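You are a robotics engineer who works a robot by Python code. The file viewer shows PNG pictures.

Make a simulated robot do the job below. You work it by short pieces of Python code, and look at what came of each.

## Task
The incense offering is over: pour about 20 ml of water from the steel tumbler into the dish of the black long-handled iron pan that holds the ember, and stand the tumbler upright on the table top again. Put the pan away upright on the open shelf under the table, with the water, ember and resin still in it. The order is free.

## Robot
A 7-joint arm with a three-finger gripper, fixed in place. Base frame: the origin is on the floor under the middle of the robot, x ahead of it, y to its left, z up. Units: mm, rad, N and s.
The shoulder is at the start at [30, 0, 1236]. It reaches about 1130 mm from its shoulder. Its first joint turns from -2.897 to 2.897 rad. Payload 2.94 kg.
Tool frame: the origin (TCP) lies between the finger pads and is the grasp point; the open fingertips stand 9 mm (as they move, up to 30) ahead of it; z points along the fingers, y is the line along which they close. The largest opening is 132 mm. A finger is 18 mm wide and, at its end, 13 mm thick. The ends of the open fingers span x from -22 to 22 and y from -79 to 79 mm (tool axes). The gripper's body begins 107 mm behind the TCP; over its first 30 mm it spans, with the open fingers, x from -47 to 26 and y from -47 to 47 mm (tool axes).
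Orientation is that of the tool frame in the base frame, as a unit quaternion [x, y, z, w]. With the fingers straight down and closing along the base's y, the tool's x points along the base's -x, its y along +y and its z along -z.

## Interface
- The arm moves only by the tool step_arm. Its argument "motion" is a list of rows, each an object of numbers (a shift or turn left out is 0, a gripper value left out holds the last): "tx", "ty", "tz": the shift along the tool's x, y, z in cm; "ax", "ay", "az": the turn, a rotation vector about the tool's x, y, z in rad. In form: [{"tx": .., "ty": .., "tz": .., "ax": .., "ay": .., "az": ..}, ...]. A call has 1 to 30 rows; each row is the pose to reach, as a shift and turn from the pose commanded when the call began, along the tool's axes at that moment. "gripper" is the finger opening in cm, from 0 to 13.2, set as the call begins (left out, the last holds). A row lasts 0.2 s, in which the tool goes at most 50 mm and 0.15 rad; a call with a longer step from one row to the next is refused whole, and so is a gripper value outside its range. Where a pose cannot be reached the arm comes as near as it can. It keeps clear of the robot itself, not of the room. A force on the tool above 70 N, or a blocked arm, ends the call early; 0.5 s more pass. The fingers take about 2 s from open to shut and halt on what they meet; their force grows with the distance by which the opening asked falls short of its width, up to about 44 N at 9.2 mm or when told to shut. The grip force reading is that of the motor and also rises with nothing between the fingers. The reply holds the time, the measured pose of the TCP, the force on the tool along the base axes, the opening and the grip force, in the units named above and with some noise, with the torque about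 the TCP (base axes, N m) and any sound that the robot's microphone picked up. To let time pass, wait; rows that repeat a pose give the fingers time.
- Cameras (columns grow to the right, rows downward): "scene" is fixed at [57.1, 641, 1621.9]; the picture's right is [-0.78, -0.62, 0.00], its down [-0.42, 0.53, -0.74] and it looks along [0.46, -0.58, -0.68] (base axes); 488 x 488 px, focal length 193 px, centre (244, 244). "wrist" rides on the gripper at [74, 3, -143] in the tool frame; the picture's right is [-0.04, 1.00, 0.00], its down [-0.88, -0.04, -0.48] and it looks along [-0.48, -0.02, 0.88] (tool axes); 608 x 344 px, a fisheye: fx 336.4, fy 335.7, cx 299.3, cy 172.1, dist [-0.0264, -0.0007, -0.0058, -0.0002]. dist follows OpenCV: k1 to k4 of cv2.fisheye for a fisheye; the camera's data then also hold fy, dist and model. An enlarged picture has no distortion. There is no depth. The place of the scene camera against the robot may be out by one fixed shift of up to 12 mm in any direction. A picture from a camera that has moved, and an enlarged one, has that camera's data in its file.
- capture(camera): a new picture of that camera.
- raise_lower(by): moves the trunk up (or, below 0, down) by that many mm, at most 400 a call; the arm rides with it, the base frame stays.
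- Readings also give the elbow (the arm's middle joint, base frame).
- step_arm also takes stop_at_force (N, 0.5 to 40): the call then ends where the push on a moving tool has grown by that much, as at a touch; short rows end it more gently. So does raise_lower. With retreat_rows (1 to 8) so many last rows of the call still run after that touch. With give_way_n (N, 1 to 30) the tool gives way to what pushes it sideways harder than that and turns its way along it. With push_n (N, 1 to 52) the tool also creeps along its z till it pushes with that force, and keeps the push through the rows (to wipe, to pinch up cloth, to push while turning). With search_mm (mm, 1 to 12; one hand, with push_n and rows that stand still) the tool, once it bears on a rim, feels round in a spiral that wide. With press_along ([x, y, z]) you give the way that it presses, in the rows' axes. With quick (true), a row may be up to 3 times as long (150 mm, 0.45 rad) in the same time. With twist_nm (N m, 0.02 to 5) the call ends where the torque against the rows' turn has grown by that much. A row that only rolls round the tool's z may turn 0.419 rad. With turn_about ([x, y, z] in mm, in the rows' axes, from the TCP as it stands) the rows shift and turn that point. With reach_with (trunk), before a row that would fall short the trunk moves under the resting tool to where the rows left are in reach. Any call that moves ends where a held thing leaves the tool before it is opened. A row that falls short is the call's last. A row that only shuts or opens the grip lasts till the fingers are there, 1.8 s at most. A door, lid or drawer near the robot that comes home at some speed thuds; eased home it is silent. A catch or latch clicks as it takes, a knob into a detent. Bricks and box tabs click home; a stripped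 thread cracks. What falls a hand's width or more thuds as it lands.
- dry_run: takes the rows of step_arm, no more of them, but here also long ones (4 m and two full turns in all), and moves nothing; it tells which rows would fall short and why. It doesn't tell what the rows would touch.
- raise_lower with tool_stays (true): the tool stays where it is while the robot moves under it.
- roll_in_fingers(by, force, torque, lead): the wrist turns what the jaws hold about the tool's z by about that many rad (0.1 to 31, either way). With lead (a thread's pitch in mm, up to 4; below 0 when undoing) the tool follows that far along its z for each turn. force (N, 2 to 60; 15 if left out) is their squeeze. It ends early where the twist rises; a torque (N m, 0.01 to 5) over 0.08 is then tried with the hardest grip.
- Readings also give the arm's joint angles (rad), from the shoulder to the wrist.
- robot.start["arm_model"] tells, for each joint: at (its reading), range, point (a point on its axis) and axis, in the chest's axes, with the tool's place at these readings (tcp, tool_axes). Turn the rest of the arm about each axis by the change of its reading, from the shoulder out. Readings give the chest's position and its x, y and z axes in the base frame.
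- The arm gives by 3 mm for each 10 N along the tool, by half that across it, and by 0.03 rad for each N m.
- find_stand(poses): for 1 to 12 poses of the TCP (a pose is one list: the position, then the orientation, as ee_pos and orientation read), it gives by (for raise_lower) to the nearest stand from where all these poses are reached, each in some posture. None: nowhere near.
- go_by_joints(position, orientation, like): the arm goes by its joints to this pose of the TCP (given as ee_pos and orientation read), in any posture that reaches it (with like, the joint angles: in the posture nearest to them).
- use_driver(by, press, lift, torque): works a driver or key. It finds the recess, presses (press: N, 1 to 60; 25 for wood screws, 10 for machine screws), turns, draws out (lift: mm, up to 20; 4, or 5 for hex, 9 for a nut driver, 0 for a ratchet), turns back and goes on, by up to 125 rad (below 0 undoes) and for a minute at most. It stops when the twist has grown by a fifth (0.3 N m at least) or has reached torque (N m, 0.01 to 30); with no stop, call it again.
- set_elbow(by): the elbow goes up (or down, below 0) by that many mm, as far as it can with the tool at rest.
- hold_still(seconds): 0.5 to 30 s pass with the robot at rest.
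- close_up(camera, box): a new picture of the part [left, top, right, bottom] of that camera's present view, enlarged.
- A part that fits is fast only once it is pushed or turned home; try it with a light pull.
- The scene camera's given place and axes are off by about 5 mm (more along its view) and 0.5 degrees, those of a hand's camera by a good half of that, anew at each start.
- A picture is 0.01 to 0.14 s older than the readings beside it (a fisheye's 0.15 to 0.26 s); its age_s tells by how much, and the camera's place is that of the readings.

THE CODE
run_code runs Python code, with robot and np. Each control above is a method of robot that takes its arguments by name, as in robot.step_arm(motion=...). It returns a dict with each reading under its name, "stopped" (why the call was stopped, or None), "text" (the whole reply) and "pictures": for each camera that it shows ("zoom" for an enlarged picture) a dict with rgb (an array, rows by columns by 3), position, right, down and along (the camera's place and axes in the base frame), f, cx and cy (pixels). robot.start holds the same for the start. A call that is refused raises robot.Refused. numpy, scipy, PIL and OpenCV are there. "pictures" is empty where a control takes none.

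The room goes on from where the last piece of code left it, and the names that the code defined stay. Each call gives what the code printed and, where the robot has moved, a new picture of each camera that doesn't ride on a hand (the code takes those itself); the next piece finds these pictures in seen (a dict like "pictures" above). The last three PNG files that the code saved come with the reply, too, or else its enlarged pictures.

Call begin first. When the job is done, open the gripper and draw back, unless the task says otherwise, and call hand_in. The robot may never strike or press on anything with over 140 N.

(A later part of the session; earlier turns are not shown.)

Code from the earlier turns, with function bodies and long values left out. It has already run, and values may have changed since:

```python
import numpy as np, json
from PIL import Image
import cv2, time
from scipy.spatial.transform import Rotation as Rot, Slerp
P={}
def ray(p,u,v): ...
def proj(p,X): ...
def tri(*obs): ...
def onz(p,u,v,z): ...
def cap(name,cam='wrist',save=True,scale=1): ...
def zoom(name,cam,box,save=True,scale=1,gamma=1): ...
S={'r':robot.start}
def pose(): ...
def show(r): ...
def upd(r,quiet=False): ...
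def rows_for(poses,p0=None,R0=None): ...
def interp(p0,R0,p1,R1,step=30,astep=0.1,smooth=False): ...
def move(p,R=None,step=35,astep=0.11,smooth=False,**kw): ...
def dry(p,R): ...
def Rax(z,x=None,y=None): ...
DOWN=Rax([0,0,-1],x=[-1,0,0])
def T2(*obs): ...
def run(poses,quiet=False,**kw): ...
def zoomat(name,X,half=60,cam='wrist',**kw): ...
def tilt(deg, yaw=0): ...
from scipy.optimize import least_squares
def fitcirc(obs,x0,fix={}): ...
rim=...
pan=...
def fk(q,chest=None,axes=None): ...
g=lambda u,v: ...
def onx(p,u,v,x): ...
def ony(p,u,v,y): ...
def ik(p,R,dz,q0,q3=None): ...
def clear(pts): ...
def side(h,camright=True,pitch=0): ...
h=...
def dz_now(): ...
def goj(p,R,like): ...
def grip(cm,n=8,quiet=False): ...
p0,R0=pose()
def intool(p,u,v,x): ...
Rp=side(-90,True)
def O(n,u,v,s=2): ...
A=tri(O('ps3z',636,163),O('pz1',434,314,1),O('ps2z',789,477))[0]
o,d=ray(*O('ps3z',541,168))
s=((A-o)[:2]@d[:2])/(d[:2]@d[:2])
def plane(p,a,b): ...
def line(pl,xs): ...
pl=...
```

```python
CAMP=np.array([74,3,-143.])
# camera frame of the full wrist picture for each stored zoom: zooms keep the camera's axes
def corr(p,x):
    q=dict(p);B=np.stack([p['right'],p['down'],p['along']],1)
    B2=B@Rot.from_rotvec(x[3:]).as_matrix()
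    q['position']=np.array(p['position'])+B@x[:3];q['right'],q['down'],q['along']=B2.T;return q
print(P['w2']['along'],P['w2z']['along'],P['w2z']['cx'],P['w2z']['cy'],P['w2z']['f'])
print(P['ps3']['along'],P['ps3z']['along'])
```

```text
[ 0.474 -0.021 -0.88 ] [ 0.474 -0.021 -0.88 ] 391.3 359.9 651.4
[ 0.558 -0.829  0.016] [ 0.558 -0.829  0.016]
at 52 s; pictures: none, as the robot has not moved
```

```python
pts_obs=[[('ps3z',636,163,2),('pz1',434,314,1),('ps2z',789,477,2)],
 [('ps3z',640,221,2),('pz1',414,370,1),('ps2z',790,579,2)],
 [('ps1z',640,879,2),('w2z',1061,929,2)],
 [('w2z',358,497,2),('w3z',135,80,1),('pz1',230,317,1)],
]
lines_obs=[[('w2z',2,(598,666),(1044,1024)),('w3z',1,(262,199),(489,424)),('ps1z',2,(579,0),(524,700)),('pz1',1,(207,488),(176,606))],
 [('w2z',2,(632,619),(1085,996)),('w3z',1,(286,172),(496,383)),('ps1z',2,(604,0),(548,700)),('pz1',1,(233,483),(198,606))]]
circ_obs=[{'w2z':(2,[(126,440),(350,229),(652,515),(430,733),(190,300),(560,322),(600,662)]),'w3z':(1,[(315,70),(165,234),(1,50),(262,198),(50,175)]),
 'pz1':(1,[(275,166),(341,262),(135,385),(205,486),(190,218),(290,437)]),'ps3z':(2,[(464,65),(483,230),(448,220),(464,436)]),'ps2z':(2,[(501,265),(533,420)])},
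 {'t1':(1,[(83,355),(300,163),(513,365),(305,558),(190,184),(460,235)]),'t2':(1,[(108,362),(300,216),(496,365),(305,509)]),'t3':(1,[(125,418),(296,328),(472,425),(305,508)]),'w4z':(1,[(166,315),(295,189),(475,372),(355,506)]),'ps3z':(2,[(370,78),(373,181)]),'ps2z':(2,[(329,105)])}]
def cdist(p,c,u,v):
    uv=proj(p,circ(c,721));a=uv[:-1];b=uv[1:];q=np.array([u,v]);t=np.clip(((q-a)*(b-a)).sum(1)/np.maximum(((b-a)**2).sum(1),1e-9),0,1)
    d=np.linalg.norm(a+(b-a)*t[:,None]-q,axis=1);i=d.argmin();e=b[i]-a[i];s=np.sign(e[0]*(q-a[i])[1]-e[1]*(q-a[i])[0])
    return s*d[i]*np.linalg.norm(np.array(c[:3])-p['position'])/p['f']
def res(x):
    C={n:corr(P[n],x[:6]) for n in P if n in('ps3z','pz1','ps2z','ps1z','w2z','w3z','t1','t2','t3','w4z')};out=[];k=6
    for ob in pts_obs:
        X=x[k:k+3];k+=3
        for n,u,v,s in ob:
            e=(proj(C[n],X)[0]-[(u+.5)/s-.5,(v+.5)/s-.5])*np.linalg.norm(X-C[n]['position'])/C[n]['f'];out+=list(e)
    for ob in lines_obs:
        y0,y1,z0,z1=x[k:k+4];k+=4
        for n,s,a,b in ob:
            o,d1=ray(C[n],(a[0]+.5)/s-.5,(a[1]+.5)/s-.5);_,d2=ray(C[n],(b[0]+.5)/s-.5,(b[1]+.5)/s-.5);nn=np.cross(d1,d2);nn/=np.linalg.norm(nn)
            out+=[nn@(np.array([820,y0,z0])-o),nn@(np.array([900,y1,z1])-o)]
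    for ob in circ_obs:
        c=x[k:k+4];k+=4
        for n,(s,pp) in ob.items():
            for u,v in pp: out.append(cdist(C[n],c,(u+.5)/s-.5,(v+.5)/s-.5))
    out+=list(x[:3]/3*0.7)+list(x[3:6]/0.005*0.7)
    return np.array(out)
x0=np.array([0]*6+[714,-32,906,729,-16,906,936,135,912,751,-66,960,-2,76,942,942,23,101,942,942,752,-53,970,67,780,-461,995,37],float)
s=least_squares(res,x0,x_scale=[1]*3+[.002]*3+[1]*28,loss='soft_l1');print(s.x[:6]);print(s.x[6:18].reshape(-1,3));print(s.x[18:].reshape(-1,4));print(np.round(s.fun,1))
CX=s.x[:6].copy()
```

```text
Traceback (most recent call last):
  File "code17", line 34, in <module>
    s=least_squares(res,x0,x_scale=[1]*3+[.002]*3+[1]*28,loss='soft_l1');print(s.x[:6]);print(s.x[6:18].reshape(-1,3));print(s.x[18:].reshape(-1,4));print(np.round(s.fun,1))
  File "code17", line 30, in res
    for u,v in pp: out.append(cdist(C[n],c,(u+.5)/s-.5,(v+.5)/s-.5))
                              ~~~~~^^^^^^^^^^^^^^^^^^^^^^^^^^^^^^^^
  File "code17", line 13, in cdist
    uv=proj(p,circ(c,721));a=uv[:-1];b=uv[1:];q=np.array([u,v]);t=np.clip(((q-a)*(b-a)).sum(1)/np.maximum(((b-a)**2).sum(1),1e-9),0,1)
              ^^^^
NameError: name 'circ' is not defined
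at 52 s; pictures: none, as the robot has not moved
```

```python
def circ(c,n=90):
    t=np.linspace(0,2*np.pi,n);return np.stack([c[0]+c[3]*np.cos(t),c[1]+c[3]*np.sin(t),c[2]+0*t],1)
def overlay(n,curves,s=2,gamma=0.6,out=None,p=None):
    p=p or P[n]
    im=(255*(P[n]['rgb']/255.)**gamma).astype(np.uint8);im=cv2.resize(im,None,fx=s,fy=s,interpolation=cv2.INTER_CUBIC)
    for c in curves:
        uv=(proj(p,c)+.5)*s-.5
        for a in uv:
            if np.all(np.abs(a)<5000): cv2.circle(im,(int(round(a[0])),int(round(a[1]))),1,(0,255,0),-1)
    Image.fromarray(im).save(out or n+'_o.png')
sol=least_squares(res,x0,x_scale=[1]*3+[.002]*3+[1]*28,loss='soft_l1');print(sol.x[:3],sol.x[3:6]*1000);print(sol.x[6:18].reshape(-1,3));print(sol.x[18:].reshape(-1,4));print(np.round(sol.fun,1))
CX=sol.x[:6].copy()
```

```text
[-7.118 -2.823  4.334] [5.894 9.463 1.187]
[[713.76  -33.462 910.057]
 [728.076 -17.76  910.867]
 [926.597 131.953 919.92 ]
 [750.516 -67.881 958.12 ]]
[[   1.035   78.933  947.525  947.279]
 [  25.375  103.954  947.126  946.986]
 [ 750.129  -56.007  966.803   66.441]
 [ 777.164 -464.899  989.559   36.644]]
[ 0.6 -0.9 -0.2 -0.3 -0.3  9.4  0.6 -1.8 -0.4 -0.3 -0.1  8.8 -0.6  2.1 -1.3 -1.   0.6  0.8 -0.6 -0.5  0.1  0.  -0.2 -0.5  0.1  0.1 -0.  -0.5  0.1
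  1.  -0.  -1.   0.1  0.9  0.2  0.4 -0.3 -0.2  0.7  0.8 -1.4 -0.7 -0.5 -2.  -0.6  0.1  0.1 -0.5  0.8 -1.3  0.4 -1.6  0.1  0.6  0.1  1.7 -1.4  0.
 -0.6  0.9 10.8  1.5  0.4 -0.4  0.5  1.5  0.  -0.1  0.   0.6  0.7 -0.2 -0.6  0.6 -0.2 -0.9  0.2 -0.5 -0.6 -0.3 -0.1  0.1 -1.  -1.7 -0.7  1.   0.8
  1.3  0.2]
at 52 s; pictures: none, as the robot has not moved
```

```python
def settle(t=0.7,quiet=True):
    return upd(robot.hold_still(seconds=t),quiet)
def mv(p,R=None,quiet=False,**kw):
    r=move(p,R,quiet=True,**kw);b=r['bad'];r=settle(quiet=quiet);r['bad']=b;return r
settle()
mv([660,170,1000],side(-65,True))
zoomat('a1',[790,-15,945],110,gamma=0.6,scale=2)
mv([650,120,1180],side(-47,True),quiet=True)
q,e,pts=ik(np.array([740,0,1130]),DOWN,dz_now(),np.array([0,.5,.5,1.1,0,1.1,0]));print(q,e)
goj([700,30,1200],DOWN,q)
mv([780,40,1110],DOWN,gripper=13.2)
zoomat('a2',[830,20,945],150,gamma=0.6,scale=2)
mv([620,20,1080],DOWN)
zoomat('a3',[830,20,945],150,gamma=0.6,scale=2)
```

```text
t 54.8 pos [659.0, 172.8, 1000.8] q [-0.151, 0.691, -0.691, 0.151] F [-0.6, 1.0, 0.4] T [0.01, 0.0, 0.0] open 34.5 gf 0.0 stopped None
   j [-0.677, 1.079, 0.241, 1.33, 1.789, -1.686, -2.044] elbow [359.2, 263.2, 1349.9] trunk [-292.0, 248.0]
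    ['mean force: [0.15, -0.2, -0.17]']
[-0.001  0.48   0.5    0.981  0.     1.181  0.   ] 2.427430978564831e-13
t 61.9 pos [699.2, 31.2, 1200.9] q [-0.001, 1.0, -0.001, 0.002] F [-1.3, 0.2, 0.3] T [-0.01, 0.02, 0.01] open 34.5 gf 0.0 stopped None
   j [-0.044, 0.456, 0.147, 1.316, 0.0, 1.213, 0.042] elbow [292.0, 12.1, 1577.0] trunk [-292.0, 248.0]
t 64.4 pos [782.0, 40.1, 1110.1] q [-0.001, 1.0, 0.001, -0.005] F [0.1, -0.2, -0.5] T [-0.02, 0.03, 0.0] open 131.6 gf 0.0 stopped None
   j [-0.051, 0.731, 0.131, 1.077, 0.005, 1.206, 0.047] elbow [375.7, 16.9, 1493.4] trunk [-277.0, 263.0]
    ['mean force: [0.05, 0.05, -0.26]']
t 67.2 pos [617.3, 18.0, 1078.9] q [0.003, 1.0, 0.0, 0.002] F [0.7, 0.5, -0.2] T [-0.02, 0.0, 0.01] open 131.6 gf 0.1 stopped None
   j [-0.03, 0.305, 0.335, 1.62, 0.0, 0.871, 0.037] elbow [262.1, 6.0, 1583.6] trunk [-277.0, 263.0]
    ['mean force: [0.2, -0.26, -0.3]']
at 67 s; pictures: scene, a1.png, a2.png, a3.png
```

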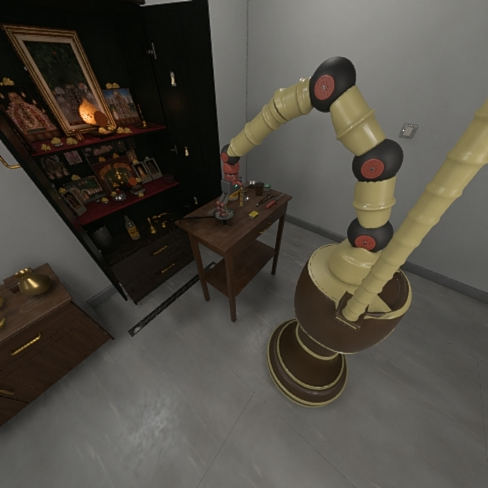

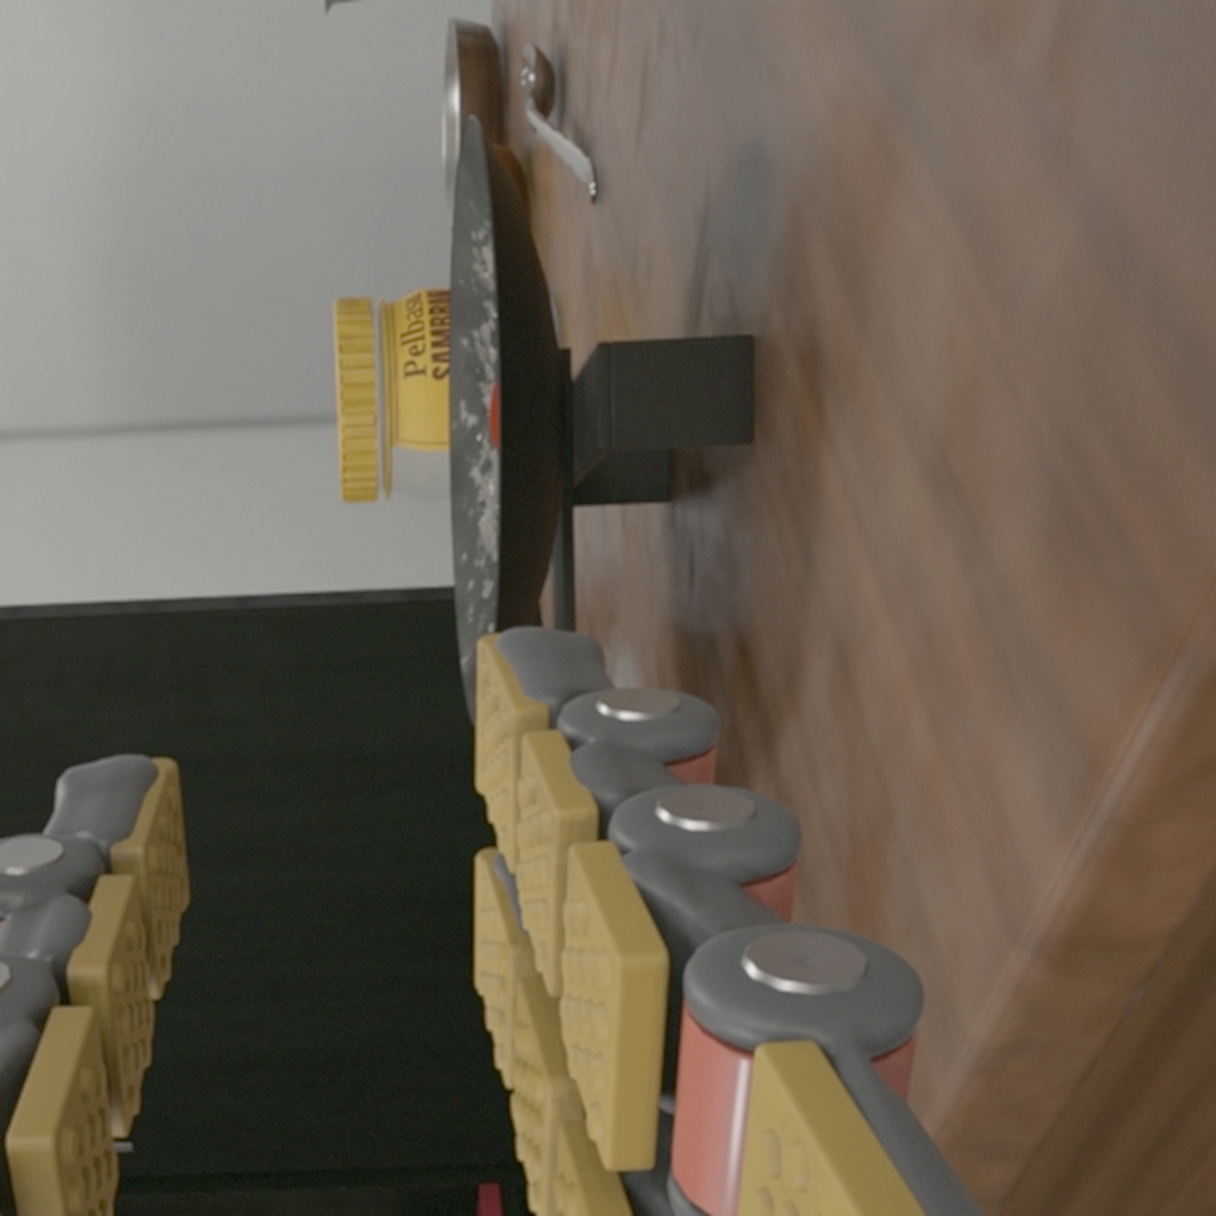

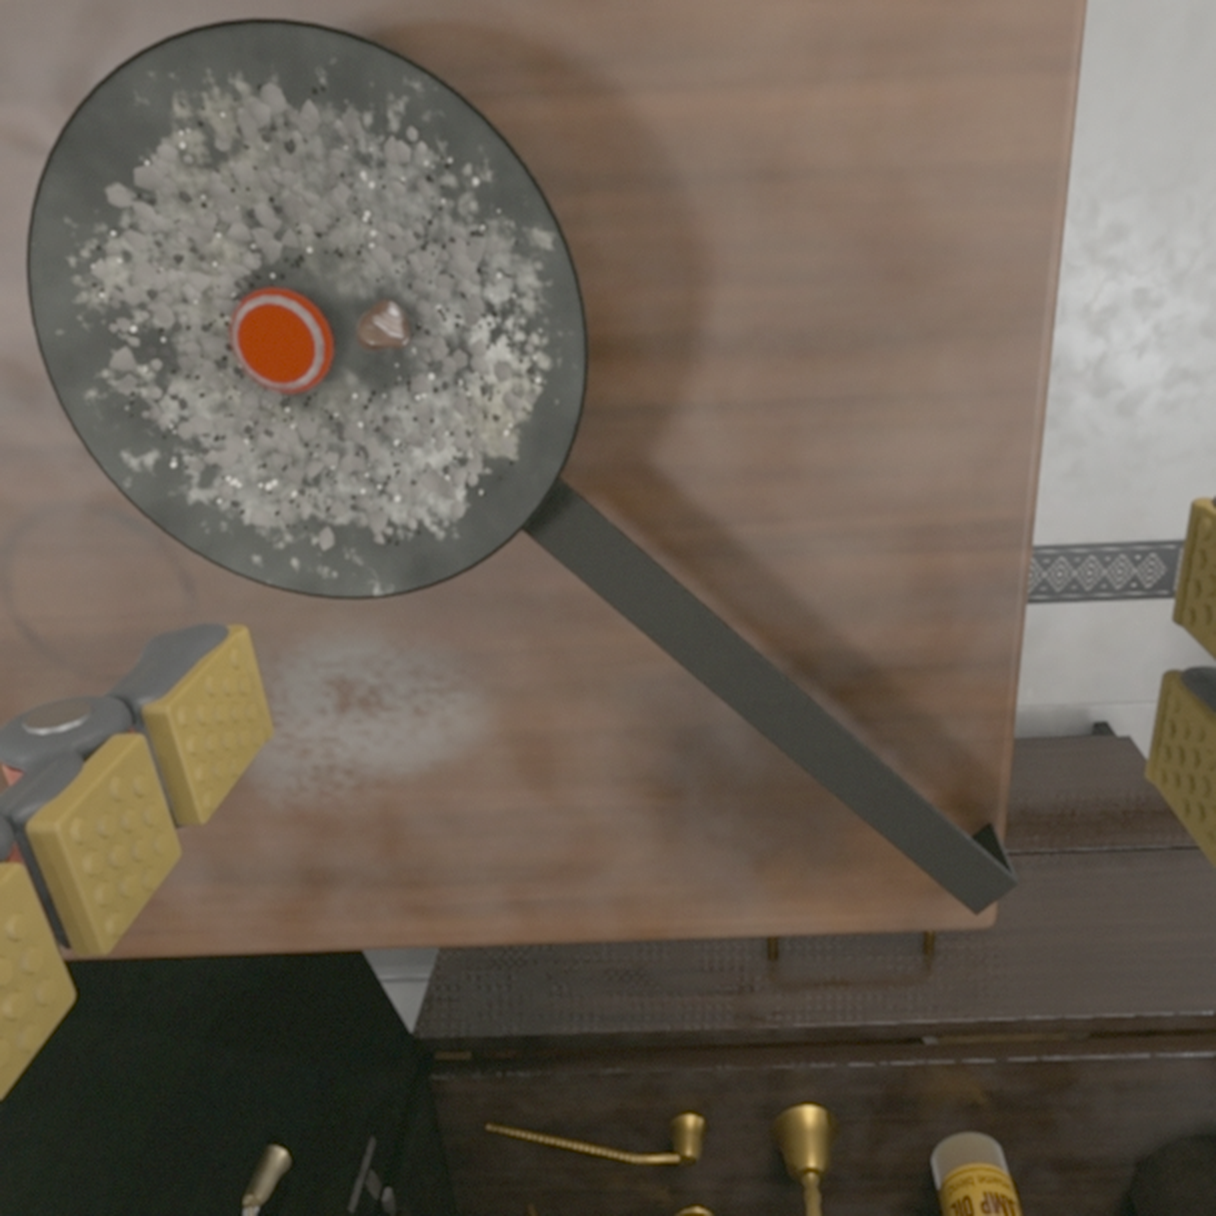

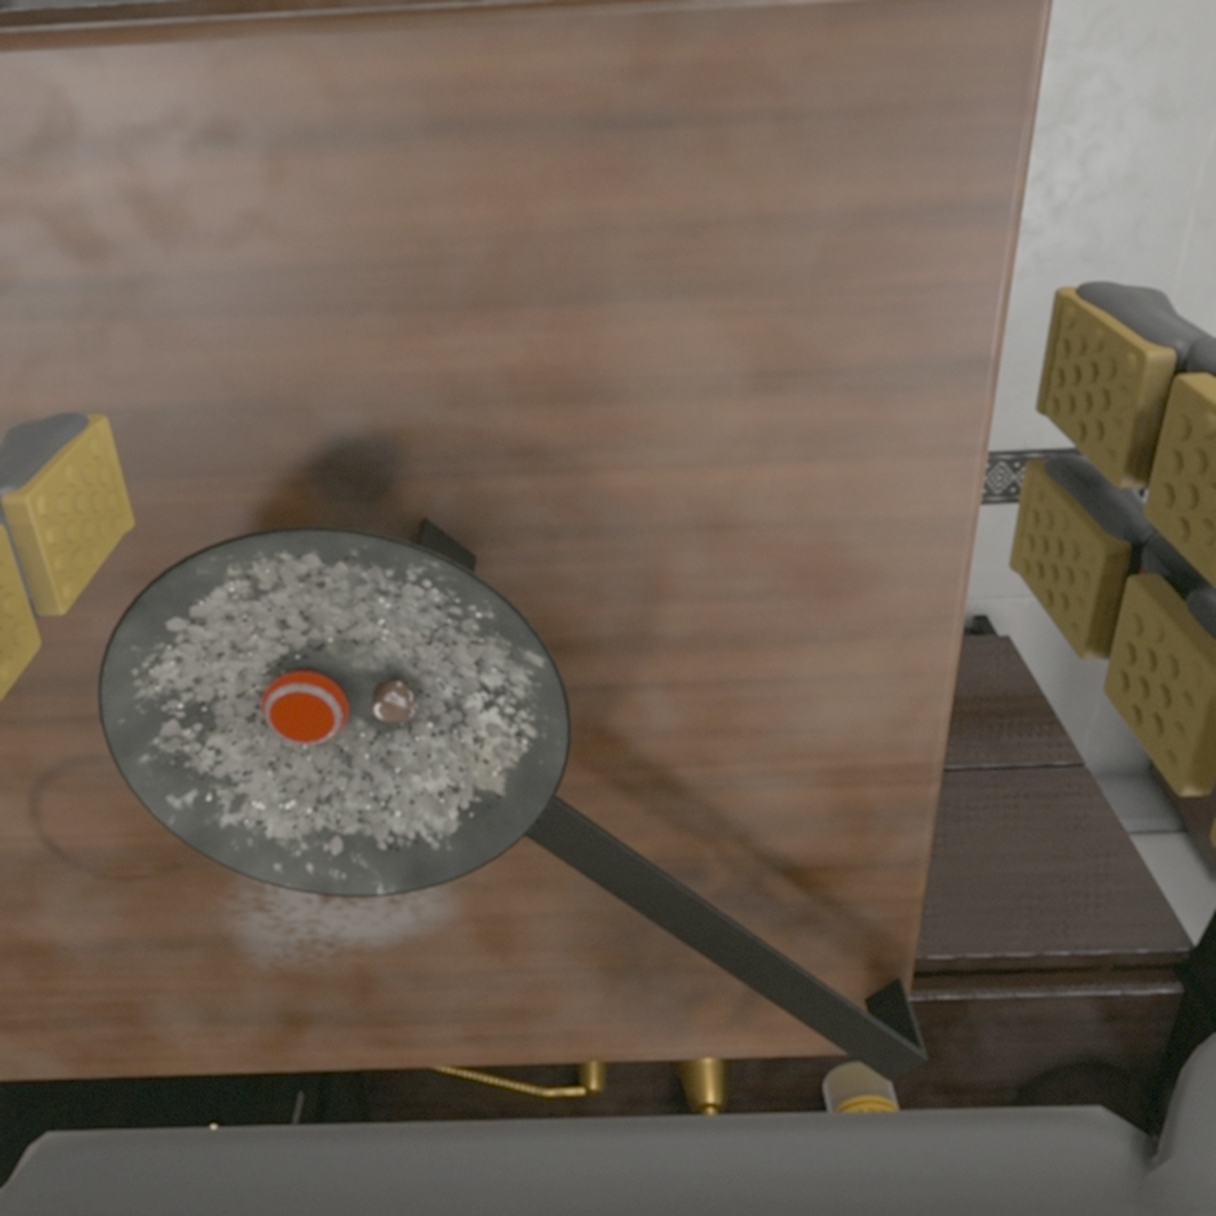

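```python
pts_obs=[[('a1',753,335,2),('pz1',434,314,1),('a3',426,519,2)],
 [('a1',752,443,2),('pz1',414,370,1),('a3',476,557,2)],
 [('a2',991,824,2),('w2z',1061,929,2),('a3',898,978,2),('ps1z',640,879,2)],
 [('w2z',358,497,2),('a2',278,342,2),('pz1',230,317,1),('a3',302,714,2)],
 [('w2z',1085,996,2),('a2',1017,882,2),('a3',928,1057,2)],
 [('w2z',1044,1024,2),('a2',977,914,2),('a3',892,1078,2)],
 [('w2z',402,677,2),('a2',324,538,2),('a3',335,844,2)],
]
lines_obs=[[('w2z',2,(598,666),(1044,1024)),('a2',2,(525,530),(977,914)),('a3',2,(527,834),(892,1078)),('pz1',1,(207,488),(176,606))],
 [('w2z',2,(632,619),(1085,996)),('a2',2,(560,479),(1017,882)),('a3',2,(555,797),(928,1057)),('pz1',1,(233,483),(198,606))]]
circ_obs=[{'w2z':(2,[(126,440),(350,229),(652,515),(430,733),(190,300),(560,322),(600,662)]),'a2':(2,[(27,265),(265,19),(587,350),(355,598),(525,527),(560,474)]),'a3':(2,[(99,690),(315,528),(570,725),(365,896),(527,832)]),
 'pz1':(1,[(275,166),(341,262),(135,385),(205,486),(190,218),(290,437)]),'a1':(2,[(471,116),(500,420),(450,380)])}]
def res(x):
    C={n:corr(P[n],x[:6]) for n in ('a1','a2','a3','pz1','w2z','ps1z')};out=[];k=6
    for ob in pts_obs:
        X=x[k:k+3];k+=3
        for n,u,v,s in ob:
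            e=(proj(C[n],X)[0]-[(u+.5)/s-.5,(v+.5)/s-.5])*np.linalg.norm(X-C[n]['position'])/C[n]['f'];out+=list(e)
    for ob in lines_obs:
        y0,y1,z0,z1=x[k:k+4];k+=4
        for n,s,a,b in ob:
            o,d1=ray(C[n],(a[0]+.5)/s-.5,(a[1]+.5)/s-.5);_,d2=ray(C[n],(b[0]+.5)/s-.5,(b[1]+.5)/s-.5);nn=np.cross(d1,d2);nn/=np.linalg.norm(nn)
            out+=[nn@(np.array([820,y0,z0])-o),nn@(np.array([900,y1,z1])-o)]
    for ob in circ_obs:
        c=x[k:k+4];k+=4
        for n,(s,pp) in ob.items():
            for u,v in pp: out.append(cdist(C[n],c,(u+.5)/s-.5,(v+.5)/s-.5))
    out+=list(x[:3]/3*0.7)+list(x[3:6]/0.005*0.7)
    return np.array(out)
x0=np.array([0]*6+[714,-32,906,729,-16,906,936,135,912,751,-66,960,940,140,943,955,125,943,800,-60,960,-2,76,942,942,23,101,942,942,752,-53,970,67],float)
sol=least_squares(res,x0,x_scale=[1]*3+[.002]*3+[1]*33,loss='soft_l1');print(sol.x[:3],sol.x[3:6]*1000);print(sol.x[6:27].reshape(-1,3));print(sol.x[27:].reshape(-1,4));print(np.round(sol.fun,1))
CX=sol.x[:6].copy()
```

```text
[-7.558 -4.295  1.279] [ 6.316 12.045  7.187]
[[709.285 -31.144 909.879]
 [724.371 -16.305 909.844]
 [925.768 134.17  918.216]
 [747.669 -67.522 956.091]
 [932.069 137.44  946.579]
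 [945.173 125.027 945.576]
 [799.279 -65.547 956.692]]
[[  3.2    79.725 944.984 943.543]
 [ 28.456 105.232 945.642 944.99 ]
 [747.193 -55.694 964.911  66.733]]
[-0.3  0.9  0.1 -0.2 -0.2 -0.5  0.1  0.3 -0.2 -0.3  0.3 -0.3 -0.6 -0.6 -0.4 -2.3 -0.   2.1 -0.2  5.   1.   0.1 -0.5 -0.1  0.1 -0.1 -0.2  0.2  0.2
 -2.5  0.6  0.8 -0.8  0.3  0.7 -1.9  0.3  0.6 -1.2  0.3  0.6 -1.  -0.   0.4 -0.5  0.3 -1.  -1.4  0.4  0.6  0.5  0.4 -0.1 -0.  -1.  -1.5  0.3  0.6
  0.6  0.5 -0.2 -0.1  1.2  0.3 -1.4  0.3 -0.5 -2.6  0.  -0.2  0.9 -0.1 -0.5  0.3 -0.  -0.3  0.   0.1 -0.3  0.3 -0.1 -2.1 -0.2  0.7 -0.6  1.3  1.6
 -0.6 -1.5 -1.8 -1.   0.3  0.9  1.7  1. ]
at 67 s; pictures: none, as the robot has not moved
```

```python
p0,R0=pose()
def intool_y(p,u,v,ax,val):
    o,d=ray(p,u,v);o=R0.inv().apply(o-p0);d=R0.inv().apply(d);return o+d*(val-o[ax])/d[ax]
for lab,pp in [('nominal',P['a3']),('corr',corr(P['a3'],CX))]:
    print(lab,R0.inv().apply(pp['position']-p0))
    for uv in [(107,416),(133,525),(1060,291),(1038,410),(1028,462),(1011,565)]:
        print('  ',uv,intool_y(pp,*g(*uv),2,9))
```

```text
nominal [  72.955    3.861 -142.493]
   (107, 416) [  8.263 -65.53    9.   ]
   (133, 525) [-10.174 -65.86    9.   ]
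   (1060, 291) [21.233 71.315  9.   ]
   (1038, 410) [ 3.203 71.128  9.   ]
   (1028, 462) [-5.312 70.981  9.   ]
   (1011, 565) [-23.502  71.111   9.   ]
corr [  76.443   -3.548 -139.311]
   (107, 416) [ 14.544 -68.811   9.   ]
   (133, 525) [ -3.29  -69.094   9.   ]
   (1060, 291) [26.387 64.884  9.   ]
   (1038, 410) [ 8.703 64.643  9.   ]
   (1028, 462) [ 0.36  64.472  9.   ]
   (1011, 565) [-17.446  64.545   9.   ]
at 67 s; pictures: none, as the robot has not moved
```

```python
pa3,Ra3=p0.copy(),R0
FT=[((107,416),9,-65.8),((133,525),-9,-65.8),((1060,291),22.2,65.8),((1038,410),4.2,65.8),((1028,462),-4.2,65.8),((1011,565),-22.2,65.8)]
def res2(x):
    out=list(res(x[:-1]));pp=corr(P['a3'],x[:6])
    for uv,fx,fy in FT:
        o,d=ray(pp,*g(*uv));X=pa3+Ra3.apply([fx,fy,x[-1]]);e=np.cross(X-o,d);out+=list(e*2)
    return np.array(out)
sol=least_squares(res2,np.r_[x0,6],x_scale=[1]*3+[.002]*3+[1]*34,loss='soft_l1');print(sol.x[:3],sol.x[3:6]*1000,sol.x[-1]);print(sol.x[6:27].reshape(-1,3));print(sol.x[27:-1].reshape(-1,4));print(np.round(sol.fun,1))
CX=sol.x[:6].copy()
for uv in [(1050,5),(985,500),(915,970),(0,1080),(840,1055),(5,55),(800,5)]:
    print(onz(corr(P['a3'],CX),*g(*uv),911))
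```

```text
[-4.574 -0.569  5.872] [3.513 9.638 3.533] 8.98343080873293
[[715.305 -29.22  908.901]
 [730.293 -14.399 908.829]
 [931.749 136.176 916.491]
 [754.185 -65.614 954.751]
 [937.518 139.311 945.338]
 [950.714 126.931 944.352]
 [805.646 -63.503 955.616]]
[[ -1.131  75.583 943.406 941.645]
 [ 24.132 101.139 943.866 942.904]
 [753.641 -53.795 963.601  66.716]]
[-0.3  1.1  0.1 -0.2 -0.2 -0.6  0.   0.6 -0.2 -0.4  0.2 -0.4 -0.4 -0.6 -0.2 -2.5 -0.3  2.  -0.2  4.4  1.2 -0.  -0.4 -0.   0.1 -0.1 -0.4  0.2  0.3
 -2.8  0.7  0.8 -1.2  0.3  0.8 -2.1  0.4  0.6 -1.7  0.4  0.7 -1.1  0.   0.5 -0.7  0.3 -1.2 -1.6  0.4  0.6  0.6  0.4 -0.2 -0.1 -1.1 -1.6  0.3  0.6
  0.7  0.5 -0.2 -0.1  1.4  0.1 -1.5  0.5 -0.6 -2.7 -0.  -0.2  0.7 -0.2 -0.5  0.2 -0.2 -0.5  0.3  0.3 -0.3  0.3 -0.1 -1.7 -0.1  0.7 -0.4  1.7  1.7
 -0.4 -1.2 -1.1 -0.1  1.4  0.5  1.3  0.5  0.2  0.3 -0.1 -0.3  0.9 -0.6  0.4 -1.5 -0.5  0.1 -0.4 -0.2 -0.1 -0.1 -0.1  0.1  0.6  0.3]
[576.816 141.956 911.   ]
[717.551 144.376 911.   ]
[931.84  144.735 911.   ]
[ 976.908 -237.678  911.   ]
[983.146 118.385 911.   ]
[ 575.494 -120.508  911.   ]
[573.747  79.503 911.   ]
at 67 s; pictures: none, as the robot has not moved
```

```python
def CP(n): return corr(P[n],CX)
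def fine(p,R,n=2,**kw):
    for i in range(n):
        p0,R0=pose()
        if np.linalg.norm(p0-p)<0.6 and (R0.inv()*R).magnitude()<0.003: break
        run([(np.array(p,float),R)],quiet=True,**kw);settle(0.5)
    show(S['r'])
HD=np.array([np.cos(np.radians(43.9)),np.sin(np.radians(43.9)),0])
c1=np.array([820,11.5,0]);G1=c1+HD*((np.array([753.6,-53.8,0])-c1)@HD+102);print(G1)
Rg=Rax([0,0,-1],x=HD)
mv([780,15,1080],tilt(0,-60),quiet=True,gripper=5.0)
r=dry(G1+[0,0,1030],Rg)
mv(G1+[0,0,1030],Rg,quiet=True)
mv(G1+[0,0,990],Rg,quiet=True);fine(G1+[0,0,990],Rg)
zoomat('g1',G1+[0,0,943],130,gamma=0.6,scale=2)
zoomat('g1s',G1+[0,0,950],35,cam='scene',gamma=0.6,scale=2)
```

```text
[826.396  17.655   0.   ]
every row is in reach
t 78.4 pos [825.5, 17.8, 990.0] q [0.926, 0.376, -0.001, -0.003] F [-1.3, 0.2, 0.4] T [0.02, -0.01, 0.01] open 49.9 gf 0.0 stopped None
   j [-0.021, 0.937, 0.168, 0.92, 0.005, 1.112, 2.388] elbow [429.6, 8.2, 1407.9] trunk [-277.0, 263.0]
    ['mean force: [0.29, 0.15, -0.48]']
at 78 s; pictures: scene, g1.png, g1s.png
```

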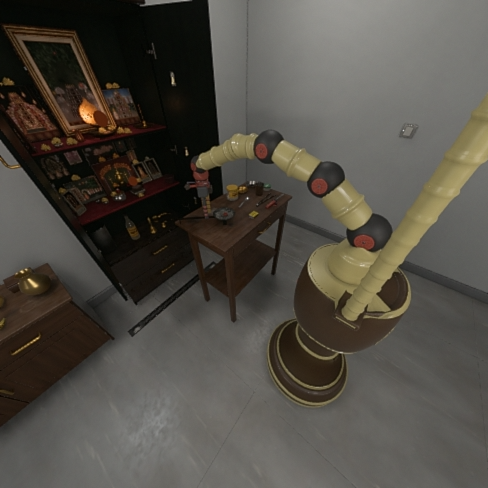

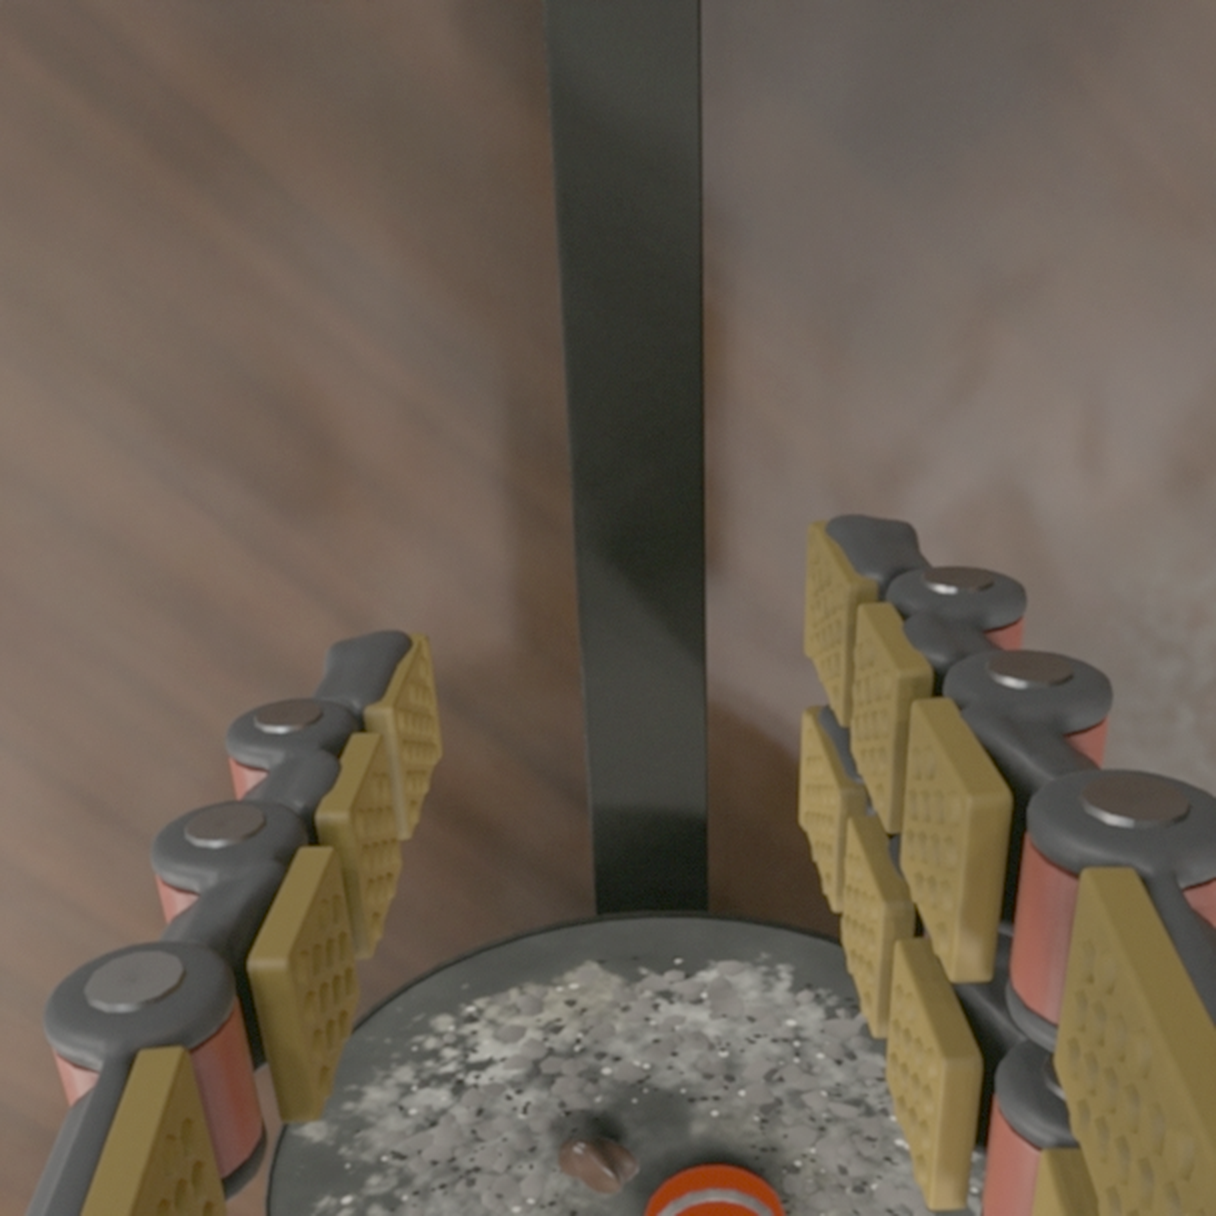

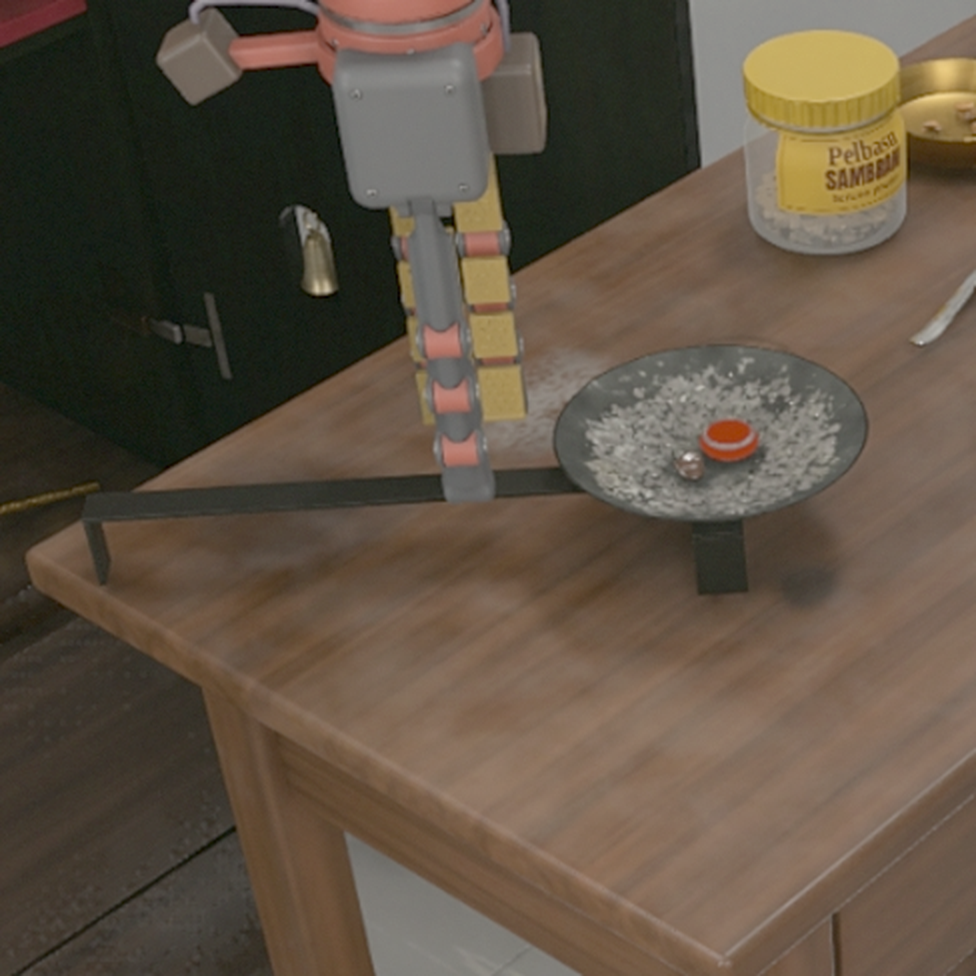

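```python
p0,R0=pose();pp=CP('g1')
def tl(X): return R0.inv().apply(X-p0)
for uv in [(546,0),(700,0),(578,560),(705,560),(597,912),(708,910)]:
    print(uv,tl(onz(pp,*g(*uv),943.5)))
print('rim',tl(onz(pp,*g(652,910),963.6)))
for uv in [(428,636),(442,757),(808,526),(805,624),(803,711),(799,810)]:
    print('tip',intool_y(pp,*g(*uv),2,28.5))
```

```text
(546, 0) [83.32  -5.376 46.569]
(700, 0) [82.563 12.699 46.454]
(578, 560) [15.571 -5.155 46.54 ]
(705, 560) [14.775 12.794 46.426]
(597, 912) [-43.248  -5.143  46.516]
(708, 910) [-43.7    12.856  46.402]
rim [-30.552   3.248  26.368]
tip [ 11.881 -24.899  28.5  ]
tip [ -5.705 -24.831  28.5  ]
tip [24.266 24.466 28.5  ]
tip [11.22  24.455 28.5  ]
tip [-1.193 24.534 28.5  ]
tip [-16.361  24.389  28.5  ]
at 78 s; pictures: none, as the robot has not moved
```

```python
G1b=p0+R0.apply([0,4.3,0]);G1b[2]=959
mv([G1b[0],G1b[1],990],Rg,quiet=True)
r=mv(G1b,Rg,step=8,stop_at_force=6);fine(G1b,Rg)
r=grip(2.6,5)
zoomat('g2',G1+[0,0,943],110,gamma=0.6,scale=1)
p0,R0=pose();pp=CP('g2')
```

```text
t 82.1 pos [828.4, 14.0, 958.6] q [0.928, 0.372, 0.003, 0.0] F [-0.5, -0.8, 0.0] T [0.02, 0.0, -0.03] open 49.9 gf 0.1 stopped None
   j [-0.016, 0.97, 0.183, 0.911, 0.002, 1.065, 2.395] elbow [437.4, 4.6, 1394.1] trunk [-277.0, 263.0]
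    ['mean force: [0.21, 0.05, -0.11]']
t 84.2 pos [827.7, 14.0, 960.5] q [0.927, 0.374, -0.004, 0.0] F [-0.1, -0.2, -0.7] T [-0.04, 0.01, 0.0] open 49.9 gf 0.1 stopped None
   j [-0.017, 0.977, 0.176, 0.901, -0.002, 1.087, 2.393] elbow [437.5, 7.7, 1391.2] trunk [-277.0, 263.0]
    ['mean force: [0.01, 0.18, 0.21]']
t 85.9 pos [828.3, 14.8, 959.8] q [0.927, 0.374, -0.005, 0.001] F [0.2, 0.5, 0.8] T [-0.04, 0.03, 0.01] open 26.2 gf 0.1 stopped None
   j [-0.017, 0.976, 0.176, 0.902, -0.002, 1.087, 2.395] elbow [436.5, 6.5, 1390.5] trunk [-277.0, 263.0]
    ['mean force: [0.07, -0.19, -0.08]', "joints allow a turn about the tool's z of: [0.524, -5.411]"]
at 86 s; pictures: scene, g2.png
```

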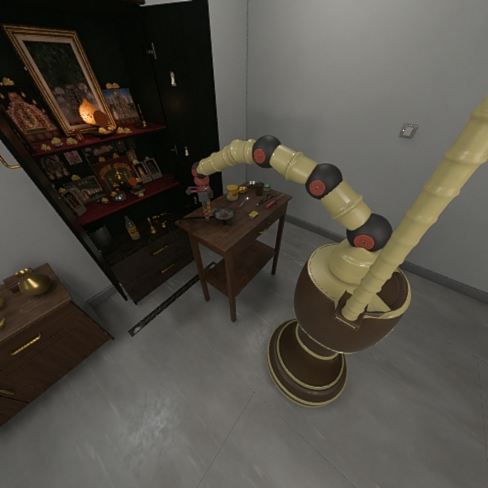

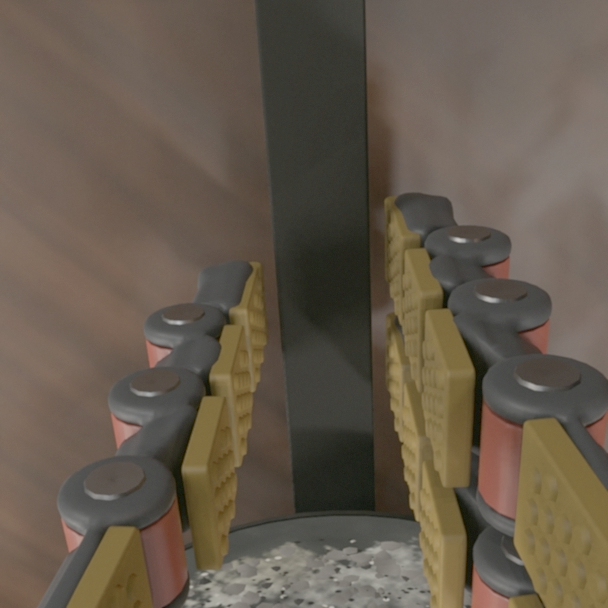

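```python
S['cmd']=None
def cmdpose(): return S['cmd'] if S['cmd'] is not None else pose()
def run(poses,quiet=False,**kw):
    r=None
    n=int(np.ceil(len(poses)/30)); m=int(np.ceil(len(poses)/n))
    for i in range(0,len(poses),m):
        ch=poses[i:i+m]
        r=robot.step_arm(motion=rows_for(ch,*cmdpose()),**kw);upd(r,True)
        bad=r['stopped'] or 'out of reach' in r['text'] or 'short by' in r['text']
        S['cmd']=None if bad else (np.array(ch[-1][0],float),ch[-1][1])
        if bad: break
    r['bad']=bool(bad)
    if not quiet or bad: show(r)
    return r
def move(p,R=None,step=35,astep=0.11,smooth=False,**kw):
    p0,R0=cmdpose()
    return run(interp(p0,R0,p,R if R is not None else R0,step,astep,smooth),**kw)
def goj(p,R,like):
    r=robot.go_by_joints(position=[float(a) for a in p],orientation=[float(a) for a in R.as_quat()],like=[float(a) for a in like]);S['cmd']=(np.array(p,float),R);return upd(r)
def dryp(poses):
    r=robot.dry_run(motion=rows_for(poses,*cmdpose()));print(r['text']);return 'every row' in r['text']
zoom('pre_s','scene',[170,190,245,240],save=False)
r=grip(0,8)
zoomat('g3',G1+[0,0,943],130,gamma=0.6,scale=1)
p0,R0=pose();pgrip1=p0.copy();Rgrip1=R0
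mv(p0+[0,0,12],R0,step=3)
settle(4,False)
zoomat('g4',G1+[0,0,955],130,gamma=0.6,scale=1)
zoomat('g4s',G1+[0,0,950],35,cam='scene',gamma=0.6,scale=2)
```

```text
t 88.5 pos [828.2, 14.5, 959.9] q [0.927, 0.375, -0.006, 0.0] F [0.0, -0.7, -0.5] T [-0.09, 0.08, 0.0] open 19.0 gf 43.7 stopped None
   j [-0.019, 0.977, 0.176, 0.901, -0.003, 1.091, 2.395] elbow [433.4, 5.9, 1388.0] trunk [-277.0, 263.0]
    ['mean force: [0.08, -0.22, 0.12]', "joints allow a turn about the tool's z of: [0.524, -5.411]"]
t 90.4 pos [827.3, 13.6, 972.8] q [0.927, 0.374, -0.003, -0.001] F [-0.3, 0.6, -3.8] T [0.14, -0.14, -0.04] open 19.0 gf 43.9 stopped None
   j [-0.016, 0.962, 0.173, 0.908, 0.002, 1.098, 2.391] elbow [434.1, 7.2, 1397.9] trunk [-277.0, 263.0]
    ['mean force: [-0.35, -0.32, -3.53]']
t 94.4 pos [827.3, 13.6, 972.8] q [0.927, 0.374, -0.003, -0.001] F [-1.2, -0.1, -3.4] T [0.16, -0.15, 0.05] open 19.0 gf 43.8 stopped None
   j [-0.016, 0.962, 0.173, 0.908, 0.002, 1.098, 2.391] elbow [434.1, 7.2, 1397.9] trunk [-277.0, 263.0]
    ['mean force: [-0.08, -0.01, -3.13]']
at 94 s; pictures: scene, g3.png, g4.png, g4s.png
```

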